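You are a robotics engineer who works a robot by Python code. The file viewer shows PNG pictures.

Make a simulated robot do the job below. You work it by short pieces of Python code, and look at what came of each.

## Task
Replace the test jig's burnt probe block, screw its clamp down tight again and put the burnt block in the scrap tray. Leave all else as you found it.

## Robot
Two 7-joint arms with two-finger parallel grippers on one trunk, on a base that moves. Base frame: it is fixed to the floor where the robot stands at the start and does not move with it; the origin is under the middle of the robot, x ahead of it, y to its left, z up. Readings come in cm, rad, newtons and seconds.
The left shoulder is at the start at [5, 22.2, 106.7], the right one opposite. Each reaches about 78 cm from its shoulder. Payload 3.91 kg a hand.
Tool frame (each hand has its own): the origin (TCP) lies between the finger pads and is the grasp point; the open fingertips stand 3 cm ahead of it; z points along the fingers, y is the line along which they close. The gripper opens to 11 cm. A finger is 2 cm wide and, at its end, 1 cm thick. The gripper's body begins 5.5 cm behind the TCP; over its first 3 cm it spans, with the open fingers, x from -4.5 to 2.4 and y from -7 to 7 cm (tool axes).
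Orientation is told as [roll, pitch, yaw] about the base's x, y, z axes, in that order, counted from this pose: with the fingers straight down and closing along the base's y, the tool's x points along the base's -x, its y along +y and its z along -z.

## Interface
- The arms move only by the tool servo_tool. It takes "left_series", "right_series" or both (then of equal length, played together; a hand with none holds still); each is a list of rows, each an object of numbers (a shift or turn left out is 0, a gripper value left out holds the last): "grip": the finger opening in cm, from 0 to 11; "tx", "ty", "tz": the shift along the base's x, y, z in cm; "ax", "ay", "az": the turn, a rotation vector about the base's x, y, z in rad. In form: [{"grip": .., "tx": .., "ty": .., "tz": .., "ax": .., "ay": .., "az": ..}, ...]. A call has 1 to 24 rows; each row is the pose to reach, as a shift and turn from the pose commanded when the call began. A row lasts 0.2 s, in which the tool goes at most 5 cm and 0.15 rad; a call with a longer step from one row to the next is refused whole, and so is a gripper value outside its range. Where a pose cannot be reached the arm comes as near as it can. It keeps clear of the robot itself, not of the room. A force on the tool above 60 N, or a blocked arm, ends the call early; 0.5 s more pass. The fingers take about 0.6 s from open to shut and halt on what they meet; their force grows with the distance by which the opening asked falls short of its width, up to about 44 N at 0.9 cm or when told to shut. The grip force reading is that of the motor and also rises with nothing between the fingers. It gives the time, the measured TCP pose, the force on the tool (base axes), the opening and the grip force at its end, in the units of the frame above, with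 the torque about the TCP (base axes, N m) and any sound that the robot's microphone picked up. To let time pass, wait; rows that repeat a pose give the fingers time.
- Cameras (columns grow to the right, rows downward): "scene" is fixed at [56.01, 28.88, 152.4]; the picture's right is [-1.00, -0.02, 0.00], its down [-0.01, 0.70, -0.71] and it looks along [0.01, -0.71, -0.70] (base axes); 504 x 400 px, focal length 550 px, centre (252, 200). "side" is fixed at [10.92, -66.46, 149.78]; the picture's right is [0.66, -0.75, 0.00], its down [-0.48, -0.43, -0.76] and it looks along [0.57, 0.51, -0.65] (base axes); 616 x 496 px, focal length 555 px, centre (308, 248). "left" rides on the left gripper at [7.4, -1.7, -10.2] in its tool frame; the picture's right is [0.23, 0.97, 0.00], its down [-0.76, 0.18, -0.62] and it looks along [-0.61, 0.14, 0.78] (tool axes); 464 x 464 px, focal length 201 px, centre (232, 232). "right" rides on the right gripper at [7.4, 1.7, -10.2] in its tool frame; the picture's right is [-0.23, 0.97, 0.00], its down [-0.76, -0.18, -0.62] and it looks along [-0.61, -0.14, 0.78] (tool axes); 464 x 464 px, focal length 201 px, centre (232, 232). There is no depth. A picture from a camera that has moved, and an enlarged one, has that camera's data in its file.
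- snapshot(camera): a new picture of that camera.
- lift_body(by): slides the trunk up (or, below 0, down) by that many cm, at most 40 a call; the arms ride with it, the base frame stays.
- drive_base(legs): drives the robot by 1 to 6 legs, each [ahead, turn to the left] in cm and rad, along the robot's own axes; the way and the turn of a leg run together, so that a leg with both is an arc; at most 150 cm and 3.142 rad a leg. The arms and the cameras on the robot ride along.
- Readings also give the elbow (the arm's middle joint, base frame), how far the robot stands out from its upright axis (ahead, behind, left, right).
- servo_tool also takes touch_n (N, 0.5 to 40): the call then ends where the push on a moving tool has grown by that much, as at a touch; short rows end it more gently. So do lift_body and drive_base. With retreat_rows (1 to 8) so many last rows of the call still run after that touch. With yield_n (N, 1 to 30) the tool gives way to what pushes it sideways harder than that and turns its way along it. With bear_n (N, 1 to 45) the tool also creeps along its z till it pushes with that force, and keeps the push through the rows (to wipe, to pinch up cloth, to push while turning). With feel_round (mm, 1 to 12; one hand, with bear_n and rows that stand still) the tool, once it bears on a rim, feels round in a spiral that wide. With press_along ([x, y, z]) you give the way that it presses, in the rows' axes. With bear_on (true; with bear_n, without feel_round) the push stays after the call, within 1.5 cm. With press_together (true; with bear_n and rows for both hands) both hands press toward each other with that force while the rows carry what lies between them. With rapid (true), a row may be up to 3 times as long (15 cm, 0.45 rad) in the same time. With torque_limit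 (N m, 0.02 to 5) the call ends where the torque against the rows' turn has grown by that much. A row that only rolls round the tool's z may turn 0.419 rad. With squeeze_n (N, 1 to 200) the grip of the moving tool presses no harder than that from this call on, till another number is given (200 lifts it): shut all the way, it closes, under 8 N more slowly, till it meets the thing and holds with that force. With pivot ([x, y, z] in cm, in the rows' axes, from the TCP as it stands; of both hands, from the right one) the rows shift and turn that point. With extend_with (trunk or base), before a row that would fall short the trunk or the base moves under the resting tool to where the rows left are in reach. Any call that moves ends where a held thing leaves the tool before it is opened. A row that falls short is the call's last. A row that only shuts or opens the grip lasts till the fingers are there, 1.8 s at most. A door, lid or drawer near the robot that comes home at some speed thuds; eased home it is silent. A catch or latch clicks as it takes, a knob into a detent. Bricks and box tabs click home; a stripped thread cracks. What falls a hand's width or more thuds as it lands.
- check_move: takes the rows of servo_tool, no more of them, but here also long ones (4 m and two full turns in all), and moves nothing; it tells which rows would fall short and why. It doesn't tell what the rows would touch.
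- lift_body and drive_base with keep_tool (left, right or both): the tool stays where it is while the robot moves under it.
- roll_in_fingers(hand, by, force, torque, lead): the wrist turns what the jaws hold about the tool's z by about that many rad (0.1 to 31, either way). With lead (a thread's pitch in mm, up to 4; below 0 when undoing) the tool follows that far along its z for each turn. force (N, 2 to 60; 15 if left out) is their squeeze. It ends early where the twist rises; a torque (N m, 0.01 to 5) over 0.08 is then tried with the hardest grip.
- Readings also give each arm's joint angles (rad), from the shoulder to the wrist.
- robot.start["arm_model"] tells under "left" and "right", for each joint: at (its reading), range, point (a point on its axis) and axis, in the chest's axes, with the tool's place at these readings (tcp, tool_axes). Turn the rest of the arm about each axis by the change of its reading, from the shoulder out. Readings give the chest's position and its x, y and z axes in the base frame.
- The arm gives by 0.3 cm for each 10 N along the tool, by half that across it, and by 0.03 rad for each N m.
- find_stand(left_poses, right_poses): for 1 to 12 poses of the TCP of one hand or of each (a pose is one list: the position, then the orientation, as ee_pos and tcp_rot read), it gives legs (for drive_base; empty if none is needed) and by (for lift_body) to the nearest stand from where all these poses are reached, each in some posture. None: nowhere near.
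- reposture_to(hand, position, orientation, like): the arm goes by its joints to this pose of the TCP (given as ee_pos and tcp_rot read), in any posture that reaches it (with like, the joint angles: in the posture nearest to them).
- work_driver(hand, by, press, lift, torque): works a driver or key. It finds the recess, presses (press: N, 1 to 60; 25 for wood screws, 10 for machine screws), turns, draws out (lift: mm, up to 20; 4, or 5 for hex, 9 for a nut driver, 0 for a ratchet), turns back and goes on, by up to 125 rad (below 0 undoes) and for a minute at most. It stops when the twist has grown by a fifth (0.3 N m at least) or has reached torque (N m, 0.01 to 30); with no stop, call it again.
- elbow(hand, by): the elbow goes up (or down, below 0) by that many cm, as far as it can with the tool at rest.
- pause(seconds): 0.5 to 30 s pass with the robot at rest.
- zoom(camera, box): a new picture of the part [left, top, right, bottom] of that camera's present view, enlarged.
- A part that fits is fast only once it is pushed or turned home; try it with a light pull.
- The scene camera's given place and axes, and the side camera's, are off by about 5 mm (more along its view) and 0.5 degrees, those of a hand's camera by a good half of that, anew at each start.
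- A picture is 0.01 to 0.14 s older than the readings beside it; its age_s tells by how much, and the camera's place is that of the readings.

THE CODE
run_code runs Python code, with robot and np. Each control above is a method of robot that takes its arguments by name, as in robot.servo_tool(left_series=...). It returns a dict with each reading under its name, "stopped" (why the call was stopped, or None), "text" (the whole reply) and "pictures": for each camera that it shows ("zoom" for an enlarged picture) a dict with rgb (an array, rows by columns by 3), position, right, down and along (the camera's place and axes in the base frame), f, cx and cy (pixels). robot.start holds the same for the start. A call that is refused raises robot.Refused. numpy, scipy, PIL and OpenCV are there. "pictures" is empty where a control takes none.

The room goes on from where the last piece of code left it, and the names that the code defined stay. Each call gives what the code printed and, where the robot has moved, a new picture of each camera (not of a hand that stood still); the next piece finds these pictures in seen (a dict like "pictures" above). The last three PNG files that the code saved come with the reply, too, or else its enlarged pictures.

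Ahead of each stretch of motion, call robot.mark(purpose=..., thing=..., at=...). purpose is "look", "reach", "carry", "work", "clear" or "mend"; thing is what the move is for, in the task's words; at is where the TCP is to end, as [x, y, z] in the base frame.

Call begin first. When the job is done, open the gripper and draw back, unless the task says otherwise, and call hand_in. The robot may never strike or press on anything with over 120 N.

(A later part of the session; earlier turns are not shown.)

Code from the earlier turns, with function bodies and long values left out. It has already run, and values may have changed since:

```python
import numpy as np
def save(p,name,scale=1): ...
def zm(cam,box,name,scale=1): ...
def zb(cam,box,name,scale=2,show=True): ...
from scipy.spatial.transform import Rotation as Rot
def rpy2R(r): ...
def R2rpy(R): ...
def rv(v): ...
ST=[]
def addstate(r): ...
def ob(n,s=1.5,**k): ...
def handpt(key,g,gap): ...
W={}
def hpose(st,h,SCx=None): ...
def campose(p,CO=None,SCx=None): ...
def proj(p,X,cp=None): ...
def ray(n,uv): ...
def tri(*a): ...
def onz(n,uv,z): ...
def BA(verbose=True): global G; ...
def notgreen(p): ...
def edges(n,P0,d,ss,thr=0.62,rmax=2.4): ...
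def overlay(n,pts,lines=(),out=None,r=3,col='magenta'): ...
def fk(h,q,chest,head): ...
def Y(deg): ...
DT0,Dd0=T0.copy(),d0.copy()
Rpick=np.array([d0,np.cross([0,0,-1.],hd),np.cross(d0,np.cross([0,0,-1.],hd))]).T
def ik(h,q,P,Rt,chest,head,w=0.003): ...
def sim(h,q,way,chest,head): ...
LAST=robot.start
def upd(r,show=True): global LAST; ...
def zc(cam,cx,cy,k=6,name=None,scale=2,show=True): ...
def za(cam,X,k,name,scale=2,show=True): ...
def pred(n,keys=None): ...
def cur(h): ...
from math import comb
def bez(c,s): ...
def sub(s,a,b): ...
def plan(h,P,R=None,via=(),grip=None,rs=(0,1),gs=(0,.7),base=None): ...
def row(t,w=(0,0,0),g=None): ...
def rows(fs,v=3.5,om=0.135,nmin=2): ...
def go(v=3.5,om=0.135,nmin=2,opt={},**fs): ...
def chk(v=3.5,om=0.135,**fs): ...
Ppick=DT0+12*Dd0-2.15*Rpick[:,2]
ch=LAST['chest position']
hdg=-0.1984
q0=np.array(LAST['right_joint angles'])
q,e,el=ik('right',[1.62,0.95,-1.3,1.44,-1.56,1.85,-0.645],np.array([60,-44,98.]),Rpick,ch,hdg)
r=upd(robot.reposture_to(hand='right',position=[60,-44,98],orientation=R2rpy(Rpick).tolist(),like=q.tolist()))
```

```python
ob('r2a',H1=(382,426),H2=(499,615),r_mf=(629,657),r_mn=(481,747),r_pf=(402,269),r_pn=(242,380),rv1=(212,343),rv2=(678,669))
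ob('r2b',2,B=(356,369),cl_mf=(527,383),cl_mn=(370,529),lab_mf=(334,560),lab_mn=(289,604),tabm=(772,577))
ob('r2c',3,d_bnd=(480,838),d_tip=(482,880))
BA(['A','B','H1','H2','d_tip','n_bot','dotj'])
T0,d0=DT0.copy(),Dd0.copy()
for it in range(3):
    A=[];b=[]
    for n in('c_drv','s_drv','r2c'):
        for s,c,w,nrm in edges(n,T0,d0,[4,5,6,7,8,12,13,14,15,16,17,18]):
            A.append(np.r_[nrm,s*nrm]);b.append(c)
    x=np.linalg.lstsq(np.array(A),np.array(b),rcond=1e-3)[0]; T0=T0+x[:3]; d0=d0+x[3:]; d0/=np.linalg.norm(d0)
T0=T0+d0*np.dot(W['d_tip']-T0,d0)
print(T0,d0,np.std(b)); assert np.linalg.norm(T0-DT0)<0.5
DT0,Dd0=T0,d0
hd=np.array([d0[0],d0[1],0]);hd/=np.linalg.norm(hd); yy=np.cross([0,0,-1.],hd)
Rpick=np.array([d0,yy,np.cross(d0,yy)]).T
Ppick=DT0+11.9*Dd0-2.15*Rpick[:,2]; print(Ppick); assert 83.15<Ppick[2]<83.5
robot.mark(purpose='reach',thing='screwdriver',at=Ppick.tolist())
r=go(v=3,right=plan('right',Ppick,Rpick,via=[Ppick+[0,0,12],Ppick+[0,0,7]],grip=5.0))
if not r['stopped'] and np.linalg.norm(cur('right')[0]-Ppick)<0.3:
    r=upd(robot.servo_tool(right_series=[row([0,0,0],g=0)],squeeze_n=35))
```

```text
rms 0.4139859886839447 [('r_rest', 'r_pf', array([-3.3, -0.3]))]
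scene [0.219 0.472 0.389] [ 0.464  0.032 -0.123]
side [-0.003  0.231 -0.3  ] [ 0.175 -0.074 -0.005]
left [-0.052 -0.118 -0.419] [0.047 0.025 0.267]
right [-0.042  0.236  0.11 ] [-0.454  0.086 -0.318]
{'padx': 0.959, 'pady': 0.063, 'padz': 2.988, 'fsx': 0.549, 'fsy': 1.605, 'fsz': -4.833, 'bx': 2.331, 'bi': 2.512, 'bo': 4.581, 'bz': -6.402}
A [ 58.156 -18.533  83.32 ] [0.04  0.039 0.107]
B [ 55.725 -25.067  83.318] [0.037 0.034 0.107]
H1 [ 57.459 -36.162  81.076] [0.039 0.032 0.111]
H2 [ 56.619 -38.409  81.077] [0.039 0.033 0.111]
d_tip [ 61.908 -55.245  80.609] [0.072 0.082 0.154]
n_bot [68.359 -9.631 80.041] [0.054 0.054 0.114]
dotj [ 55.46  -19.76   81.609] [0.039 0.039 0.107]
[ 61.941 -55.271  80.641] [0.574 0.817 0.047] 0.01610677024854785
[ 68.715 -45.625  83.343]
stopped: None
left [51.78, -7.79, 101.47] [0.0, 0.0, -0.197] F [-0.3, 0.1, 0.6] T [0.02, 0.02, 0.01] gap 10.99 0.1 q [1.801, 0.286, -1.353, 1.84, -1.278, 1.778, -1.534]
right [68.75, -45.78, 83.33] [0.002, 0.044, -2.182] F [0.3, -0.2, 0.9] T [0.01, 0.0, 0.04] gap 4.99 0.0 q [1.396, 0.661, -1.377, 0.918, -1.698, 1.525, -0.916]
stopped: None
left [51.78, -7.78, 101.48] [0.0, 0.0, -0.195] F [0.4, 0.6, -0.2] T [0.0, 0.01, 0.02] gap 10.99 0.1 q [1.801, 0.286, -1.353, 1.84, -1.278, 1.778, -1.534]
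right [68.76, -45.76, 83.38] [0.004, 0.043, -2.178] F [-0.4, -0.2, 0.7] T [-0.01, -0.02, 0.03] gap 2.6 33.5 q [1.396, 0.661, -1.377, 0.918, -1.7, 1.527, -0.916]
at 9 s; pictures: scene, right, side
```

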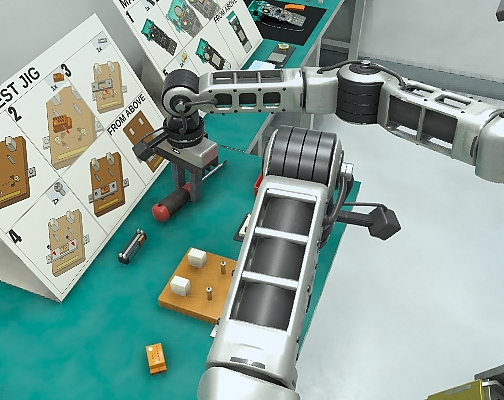

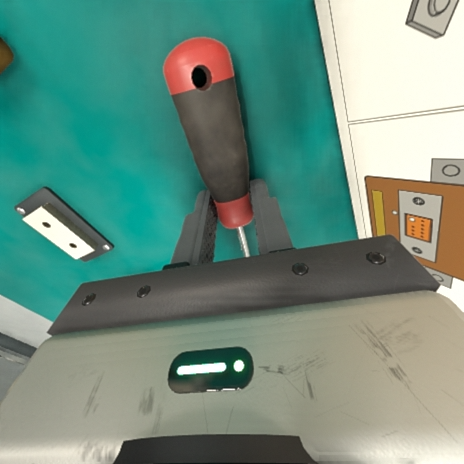

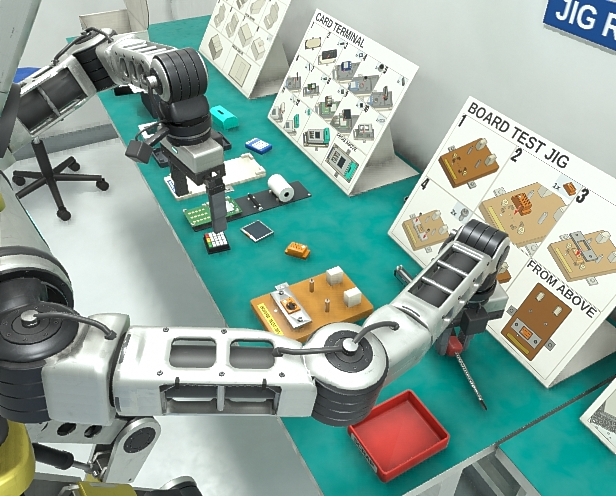

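```python
PICK=cur('right')[:2]
za('scene',Ppick+[0,0,-1],4,'c3'); zc('right',220,150,2,'r3')
for n in('c3','r3'): overlay(n,[DT0+s*Dd0 for s in range(0,21)])
def Rho(head,el):
    a,e=np.radians(head),np.radians(el); h=np.array([np.cos(a),np.sin(a),0]); u=np.cos(e)*h+[0,0,np.sin(e)]; y=np.cross([0,0,-1.],h)
    Rr=np.array([u,y,np.cross(u,y)]).T; Rl=np.array([np.cross(-y,-u),-y,-u]).T
    return Rr,Rl,u,h
Rr,Rl,u,hh=Rho(62,50); N=np.array([58,-23,99.])
Pr=N-2.15*Rr[:,2]; Pl=N+14*u
print(Pr,Pl,R2rpy(Rl))
fr=plan('right',Pr,Rr,via=[Ppick+[0,0,12],Pr+[0,-8,-2]],rs=(0.18,0.95))
fl=plan('left',Pl,Rl,via=[Pl+[-2,8,-2]],grip=5.0,rs=(0,0.9))
chk(right=fr,left=fl)
sim('right',LAST['right_joint angles'],[('up',Ppick+[0,3,12],Rpick),('h',Pr,Rr),('back',N-19*hh+[4,0,0],Rr)],ch,hdg);sim('left',LAST['left_joint angles'],[('h',Pl,Rl),('A',W['A']+[0,0,17.5],Y(62)),('B',W['B']+[0,0,17.5],Y(62))],ch,hdg)
for s in np.linspace(0,1,11):
    t,w,_=fr(s); R=rv(w)@PICK[1]; P=PICK[0]+t; t2,w2,_=fl(s); print(round(s,1),'tip',P+R@[-11.9,0,2.15],'rear',P+R@[8.3,0,2.15],'ltip',cur('left')[0]+t2+rv(w2)@cur('left')[1]@[0,0,3])
```

```text
[ 57.227 -24.454 100.382] [ 62.225 -15.054 109.725] [-0.     0.698  1.082]
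[14, 14] every row is in reach
right up [ 1.6   0.64 -1.34  0.99 -1.65  1.77 -0.81] err 0.0 elbow [ 40. -45. 108.]
right h [ 1.27  1.11 -1.    2.02 -1.21  1.09 -0.44] err 0.0 elbow [ 28. -53. 103.]
right back [ 1.13  1.45 -0.94  1.8  -0.86  1.25 -1.  ] err 0.0 elbow [ 18. -54. 106.]
left h [ 1.76  0.28 -1.25  1.25 -1.    1.48 -0.77] err 0.0 elbow [ 57.  20. 113.]
left A [ 1.91 -0.06 -1.57  1.23 -1.25  1.66 -0.56] err 0.0 elbow [ 54.  10. 117.]
left B [ 1.91 -0.31 -1.57  0.95 -1.24  1.68 -0.59] err 0.0 elbow [ 51.   3. 116.]
0.0 tip [ 62.036 -55.453  80.72 ] rear [ 73.551 -38.879  81.589] ltip [51.78 -7.78 98.48]
0.1 tip [ 61.702 -55.039  84.05 ] rear [ 73.217 -38.465  84.918] ltip [53.188 -7.844 99.697]
0.2 tip [ 60.879 -53.921  86.637] rear [ 72.333 -37.334  87.94 ] ltip [ 54.487  -8.109 100.849]
0.3 tip [ 59.923 -52.041  87.793] rear [ 70.999 -35.507  91.254] ltip [ 55.682  -8.573 101.936]
0.4 tip [ 58.756 -49.587  88.603] rear [ 69.339 -33.311  94.184] ltip [ 56.778  -9.23  102.956]
0.5 tip [ 57.513 -46.675  89.128] rear [ 67.49  -30.858  96.765] ltip [ 57.777 -10.076 103.908]
0.6 tip [ 56.325 -43.418  89.43 ] rear [ 65.592 -28.255  99.034] ltip [ 58.683 -11.107 104.789]
0.7 tip [ 55.323 -39.932  89.567] rear [ 63.785 -25.611 101.027] ltip [ 59.497 -12.315 105.598]
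0.8 tip [ 54.638 -36.335  89.599] rear [ 62.209 -23.034 102.782] ltip [ 60.222 -13.696 106.33 ]
0.9 tip [ 54.402 -32.745  89.583] rear [ 61.006 -20.63  104.336] ltip [ 60.855 -15.244 106.984]
1.0 tip [ 54.409 -29.754  89.884] rear [ 60.505 -18.289 105.358] ltip [ 61.319 -16.757 107.426]
at 9 s; pictures: scene, side, c3.png, r3.png
```

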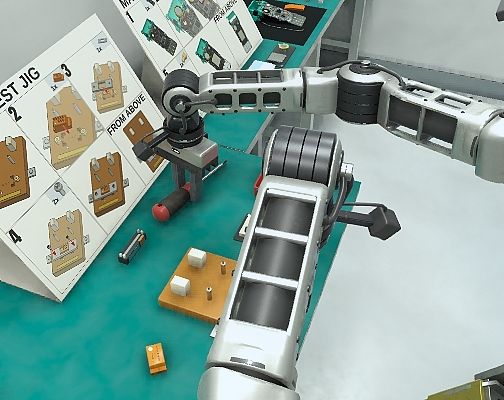

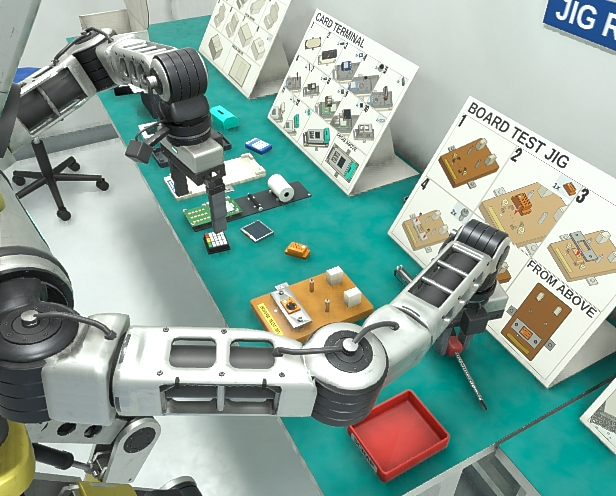

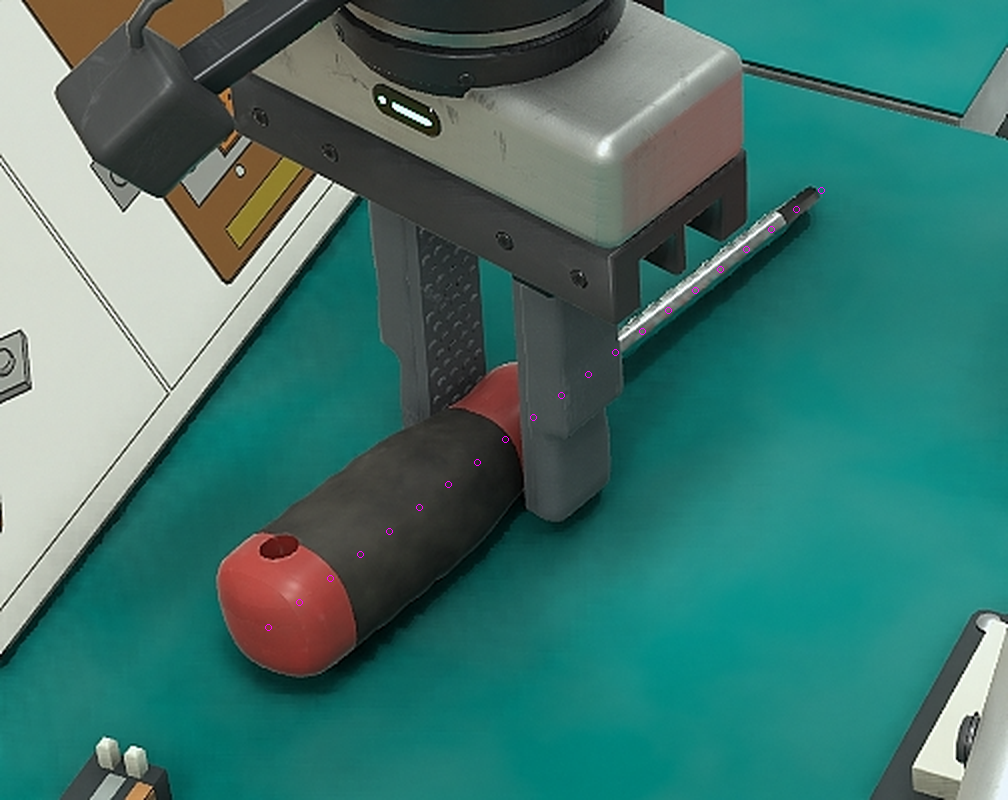

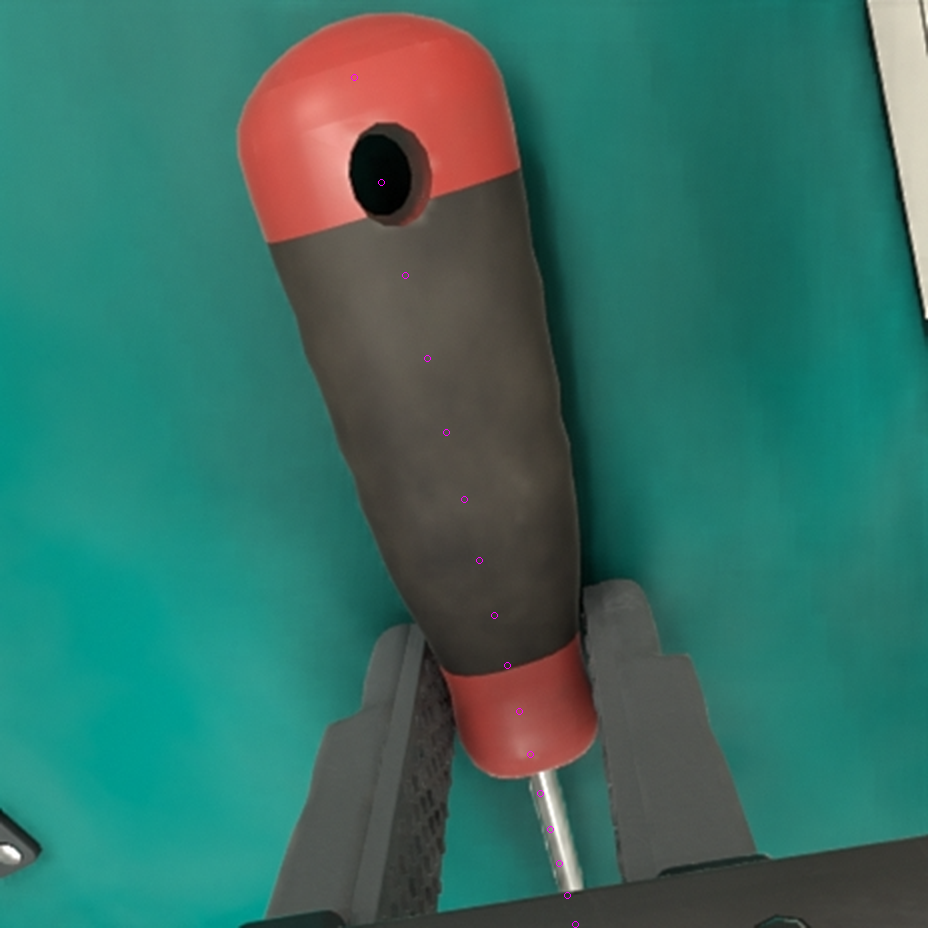

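```python
ob('c3',H_right_bo_pp=(260,117),H_right_bi_pp=(330,153),H_right_bi_pm=(504,241),H_right_bo_pm=(578,279))
robot.mark(purpose='carry',thing='screwdriver',at=Pr.tolist())
r=go(right=fr,left=fl)
def look2(n_prefix,X,cams,k):
    for c in cams: za(c,X,k[c] if isinstance(k,dict) else k,n_prefix+c)
P,R,_=cur('right')
look2('h4',P+R@[-1,0,2.15],['right','left','side'],dict(right=1.8,left=3,side=4))
for c in('right','left','side'): overlay('h4'+c,[P+R@[s-11.75,0,2.15] for s in range(21)])
```

```text
stopped: None
left [62.35, -15.08, 109.79] [0.002, 0.695, 1.08] F [0.5, -0.3, -1.0] T [0.02, 0.02, 0.0] gap 4.99 0.1 q [1.775, 0.278, -1.278, 1.236, -0.981, 1.478, -0.78]
right [57.22, -24.31, 100.47] [-0.011, 0.871, -2.066] F [-0.8, -0.2, -0.4] T [-0.04, -0.02, -0.01] gap 2.6 33.6 q [1.293, 1.108, -1.03, 2.014, -1.201, 1.087, -0.438]
at 13 s; pictures: scene, right, left, side, h4right.png, h4left.png, h4side.png
```

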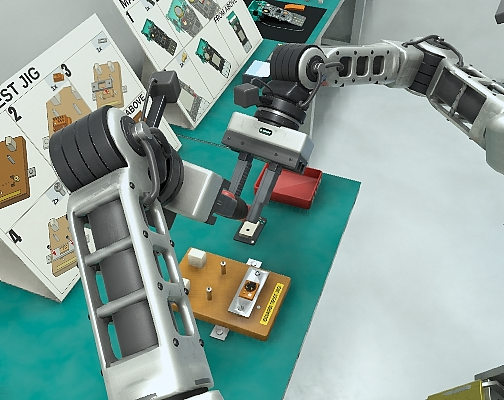

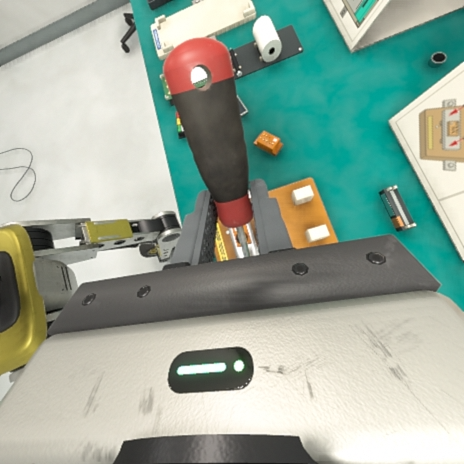

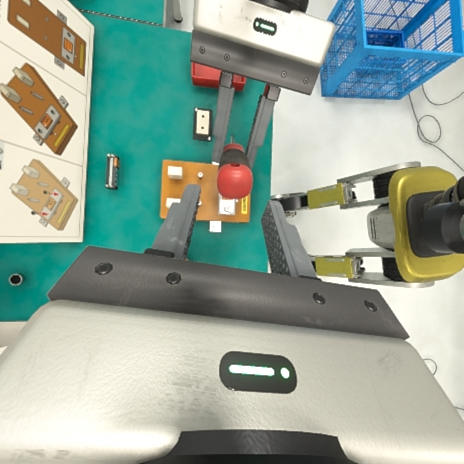

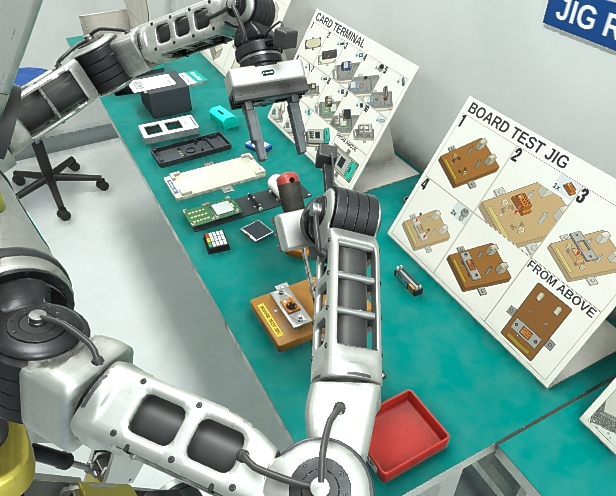

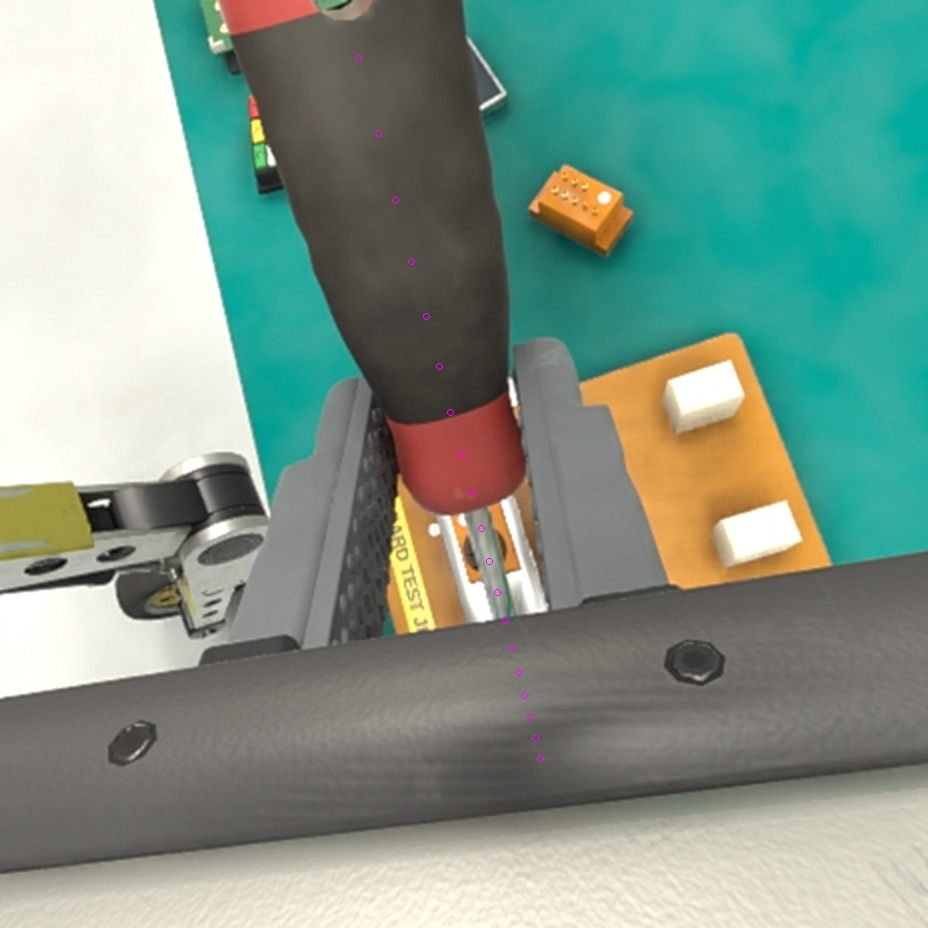

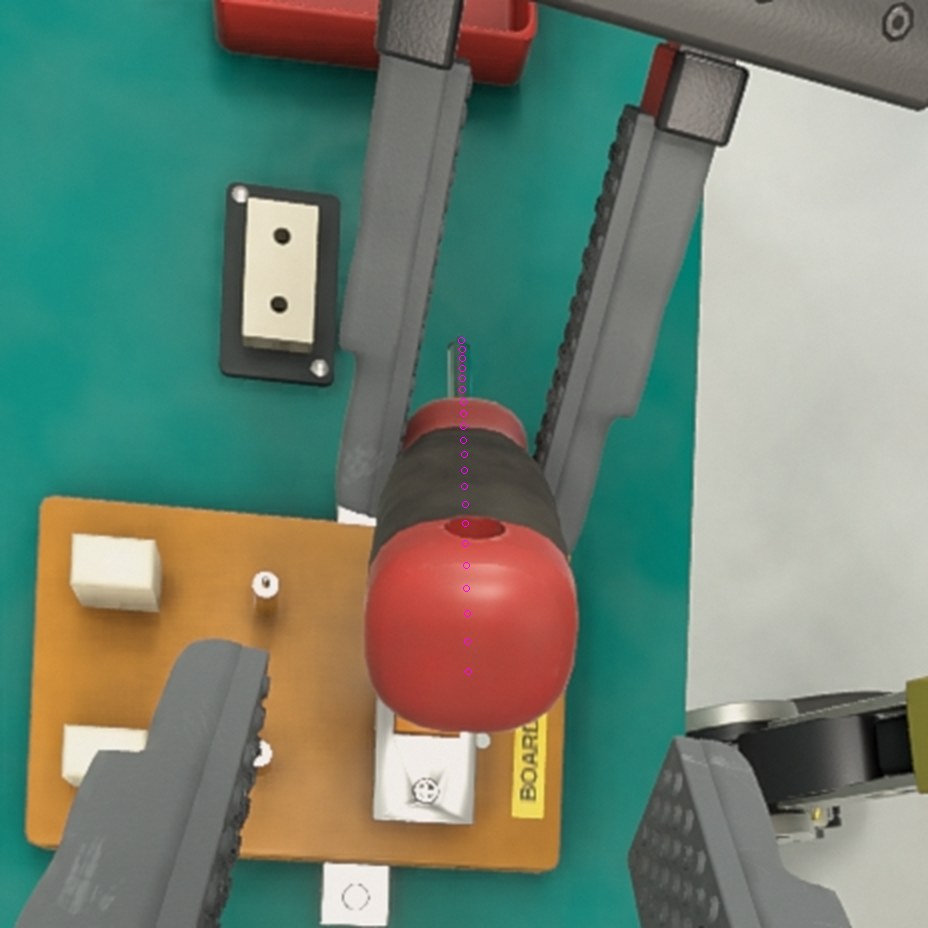

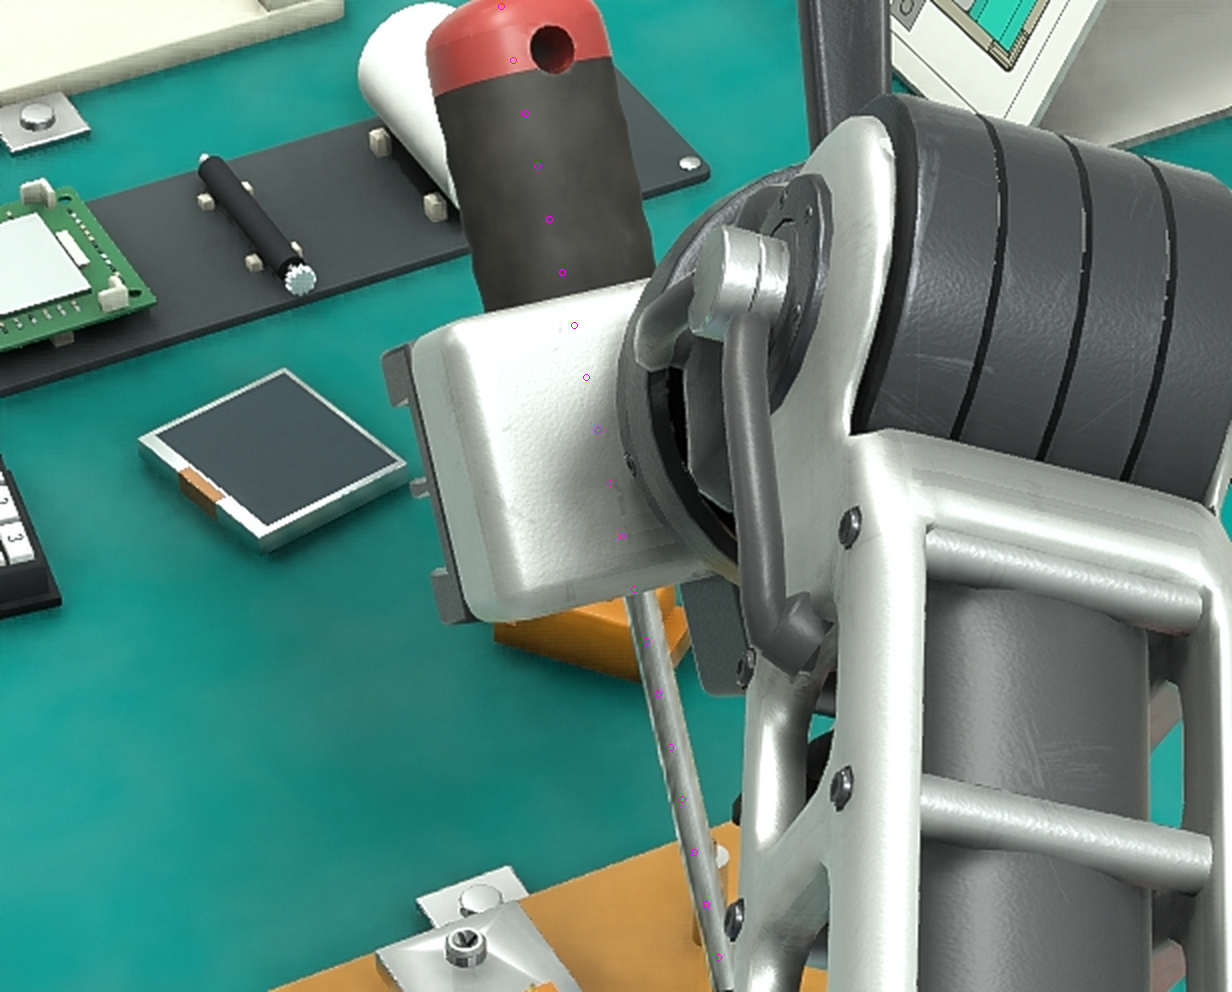

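```python
ob('h4left',H1=(279,304),H2=(282,236),rv1=(320,368),rv2=(240,194),pinm=(265,586),A=(426,791),dotj=(483,741),tabp=(356,897))
ob('h4left',3,H_right_bo_pm=(897,20)); ob('h4side',A=(465,939))
BA(['A','B'])
P,R=hpose(len(ST)-1,'right')
hole,e=tri(('h4left',(474,527)),('h4side',(552,49))); print('hole in right',R.T@(hole-P),e, 'at pick',PICK[1].T@(W['d_hole']-PICK[0]))
o,d=ray('h4left',(458,342)); ot,dt=R.T@(o-P),R.T@d; print('tip in right',ot+dt*(-11.75-ot[0])/dt[0])
u=R[:,0]; Rl=np.array([np.cross(-R[:,1],-u),-R[:,1],-u]).T
Pl=P+R@[4.85,0,2.12]
a=rows(dict(left=plan('left',Pl,Rl,rs=(0,.3))),v=2)
t=robot.check_move(**a)['text']; print(t)
if 'every row' in t:
    robot.mark(purpose='reach',thing='screwdriver',at=Pl.tolist())
    r=upd(robot.servo_tool(**a))
    P,R,_=cur('right'); print('left in right',R.T@(cur('left')[0]-P),R.T@cur('left')[1][:,2])
```

```text
rms 0.41122246813020846 [('r_rest', 'r_pf', array([-3.3, -0.3]))]
scene [0.185 0.444 0.35 ] [ 0.469  0.058 -0.098]
side [-0.05   0.219 -0.334] [ 0.188 -0.043  0.001]
left [-0.048 -0.096 -0.448] [0.06  0.01  0.264]
right [-0.042  0.254  0.08 ] [-0.467  0.079 -0.3  ]
{'padx': 0.959, 'pady': 0.064, 'padz': 2.955, 'fsx': 0.549, 'fsy': 1.594, 'fsz': -4.86, 'bx': 2.336, 'bi': 2.51, 'bo': 4.578, 'bz': -6.44}
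A [ 58.162 -18.533  83.365] [0.032 0.032 0.074]
B [ 55.725 -25.07   83.363] [0.029 0.029 0.074]
hole in right [7.186 0.264 0.462] [0.001, 0.001] at pick [7.285 0.121 0.488]
tip in right [-11.75    0.066   2.234]
every row is in reach
stopped: None
left [59.34, -20.37, 102.73] [0.01, 0.7, 1.092] F [-0.1, 0.3, -0.6] T [-0.01, -0.02, 0.0] gap 4.99 0.1 q [1.686, 0.209, -1.377, 1.34, -1.051, 1.274, -0.719]
right [57.22, -24.35, 100.46] [-0.01, 0.871, -2.066] F [-0.2, -0.5, -1.3] T [0.02, 0.01, -0.04] gap 2.6 32.4 q [1.297, 1.108, -1.028, 2.012, -1.199, 1.091, -0.438]
left in right [ 4.641 -0.006  1.988] [-1.     0.001 -0.   ]
at 14 s; pictures: scene, left, side
```

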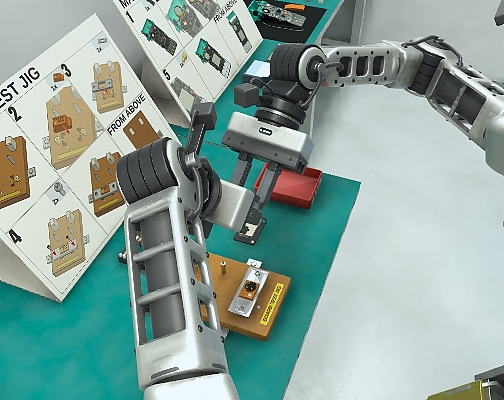

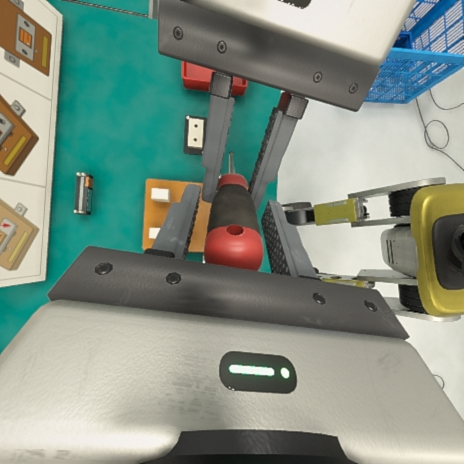

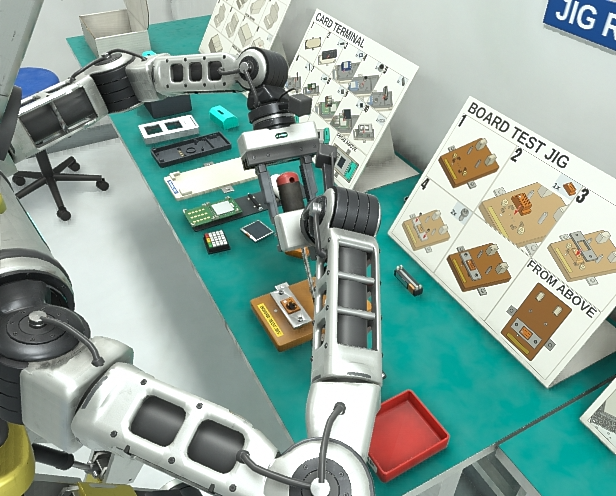

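```python
zc('left',265,115,2.2,'l5a')
robot.mark(purpose='reach',thing='screwdriver',at=Pl.tolist())
r=upd(robot.servo_tool(left_series=[row([0,0,0],g=0)],squeeze_n=200))
HO=dict(left=cur('left'),right=cur('right'))
zc('left',232,200,4,'l5b')
if 2.4<r['left_finger_gap']<3.5 and r['left_finger_force']>30:
    P,R,_=cur('right'); Pw=np.array([51,-42,100.5])
    robot.mark(purpose='clear',thing='screwdriver',at=Pw.tolist())
    a=rows(dict(right=plan('right',Pw,R,via=[P-6*R[:,2]])))
    a['right_series']=[row([0,0,0],g=5)]+a['right_series']
    r=upd(robot.servo_tool(**a))
    zc('left',232,200,4,'l5c')
```

```text
stopped: None
left [59.38, -20.39, 102.7] [0.007, 0.705, 1.091] F [0.1, 0.0, 1.1] T [-0.07, 0.0, -0.01] gap 3.25 44.1 q [1.684, 0.213, -1.375, 1.344, -1.051, 1.269, -0.721]
right [57.2, -24.35, 100.46] [-0.011, 0.873, -2.066] F [-1.2, -0.1, -1.0] T [0.09, -0.01, 0.01] gap 2.6 33.2 q [1.297, 1.108, -1.028, 2.012, -1.197, 1.089, -0.438]
stopped: None
left [59.36, -20.4, 102.68] [0.006, 0.704, 1.093] F [0.4, 1.0, -0.5] T [0.02, -0.04, 0.03] gap 3.25 44.1 q [1.684, 0.211, -1.377, 1.344, -1.051, 1.269, -0.719]
right [50.8, -41.9, 100.49] [-0.01, 0.872, -2.064] F [0.1, 0.0, 0.4] T [0.01, 0.04, 0.01] gap 5.05 0.1 q [1.127, 1.531, -0.918, 1.78, -0.792, 1.325, -1.049]
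at 17 s; pictures: scene, right, left, side, l5a.png, l5b.png, l5c.png
```

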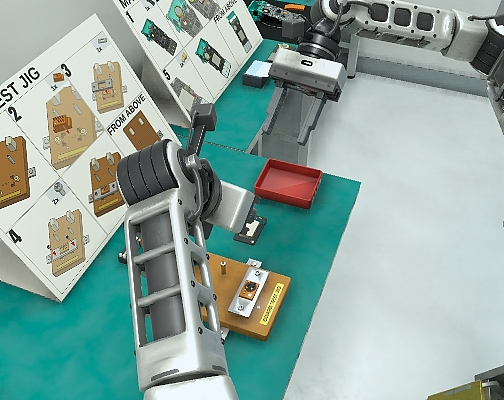

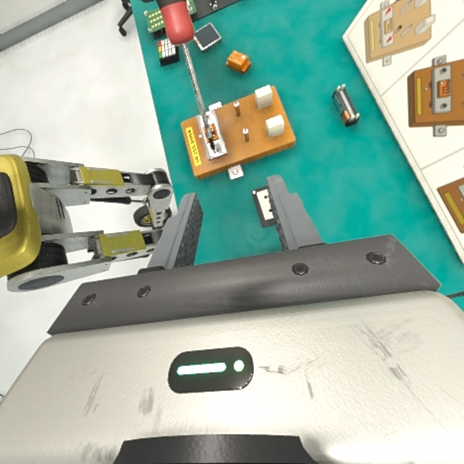

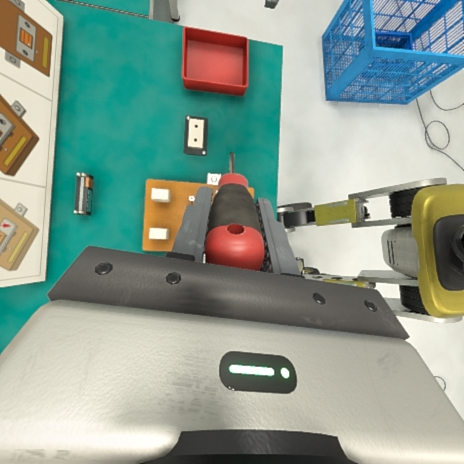

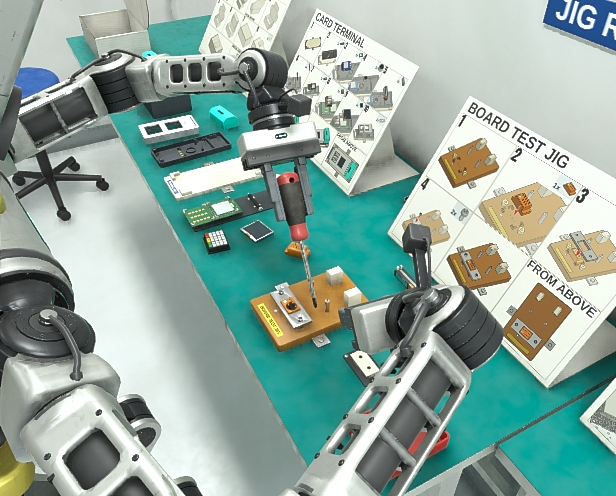

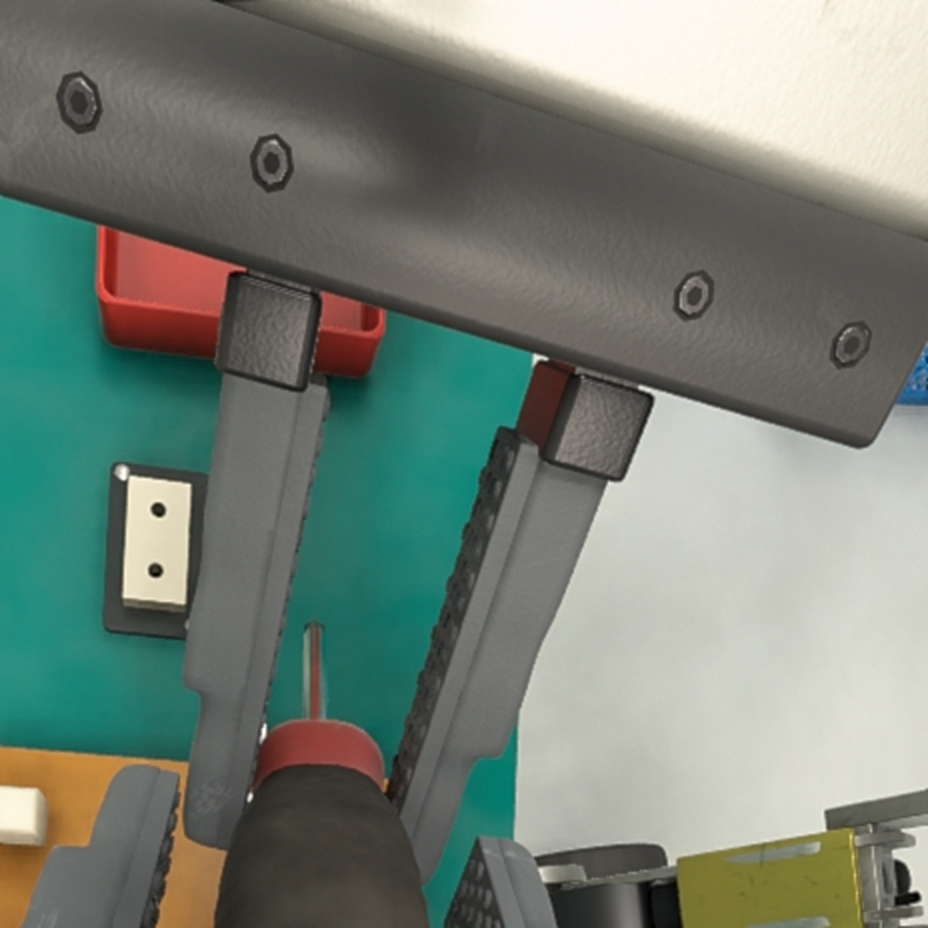

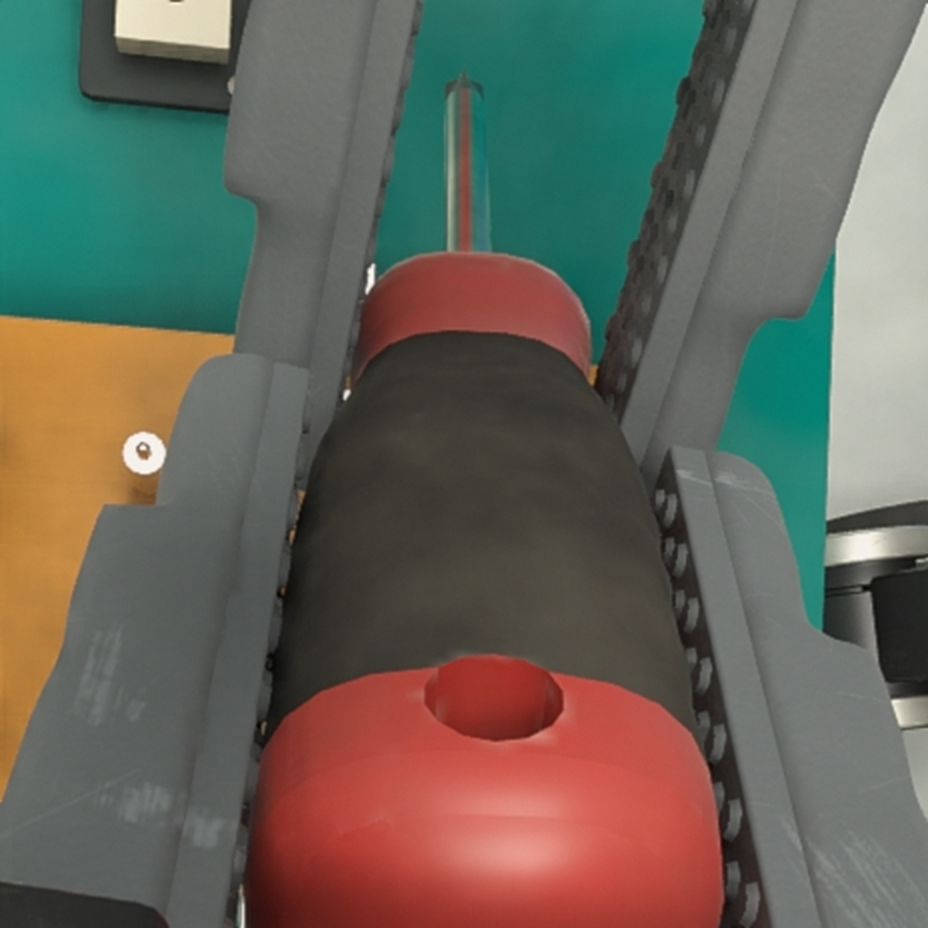

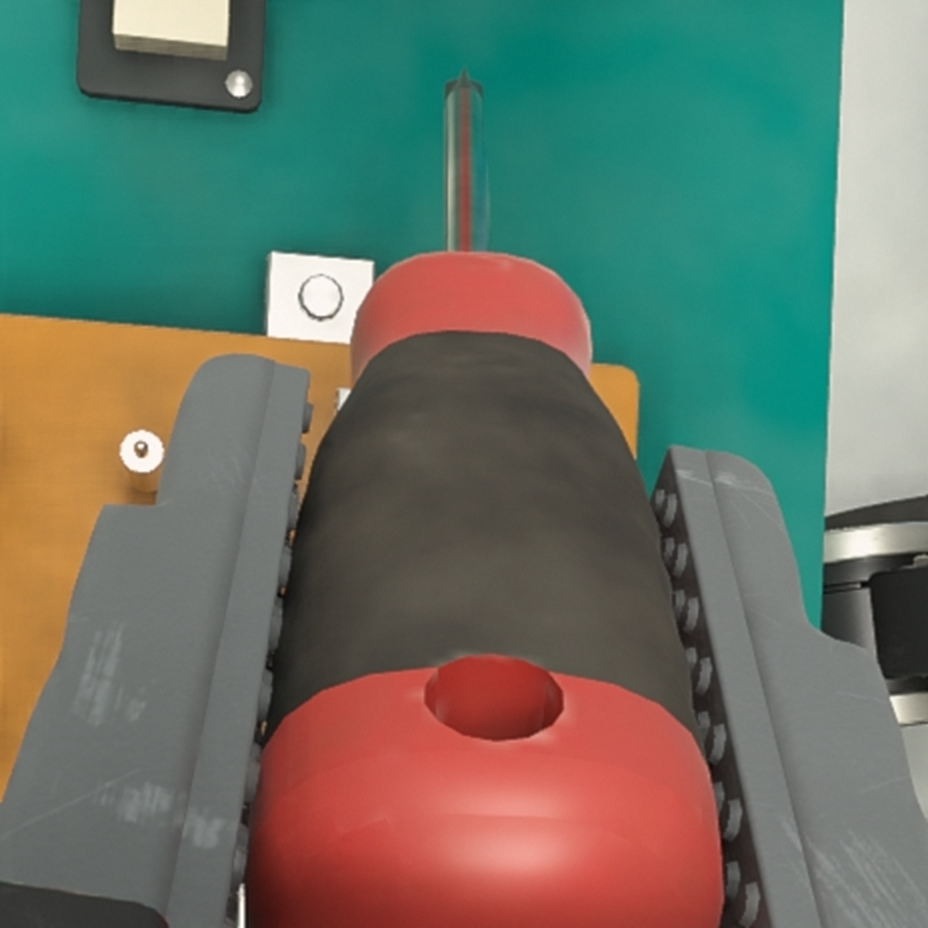

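```python
ob('l5a',3,H_right_bo_pp=(79,102),H_right_bi_pp=(272,162),H_right_bi_pm=(694,295),H_right_bo_pm=(851,345)); ob('l5a',H1=(155,570),H2=(158,510),rv2=(122,471))
ob('l5c',tabm=(321,297),rv1=(238,84),pinm=(141,451))
P,R,_=cur('left'); tip=P+R@[-.2,0,16.4]
za('side',tip,6,'s6a'); za('right',tip,6,'r6a'); za('side',P+R@[2,0,-3],5,'s6b')
pred('r6a'); print(proj('s6a',tip),proj('r6a',tip),proj('l5c',tip))
```

```text
r6a {'A': (357, 54), 'B': (478, 466), 'cl_mf': (618, 502), 'cl_mn': (393, 584), 'cl_pn': (243, 63), 'dotj': (294, 304), 'doto': (364, 207), 'lab_mf': (308, 640), 'lab_mn': (238, 666), 'lab_pf': (184, 188), 'pinm': (837, 240), 'tabm': (717, 731)}
[620.258 493.593] [462.291 465.971] [463.537  83.726]
at 17 s; pictures: s6a.png, r6a.png, s6b.png
```

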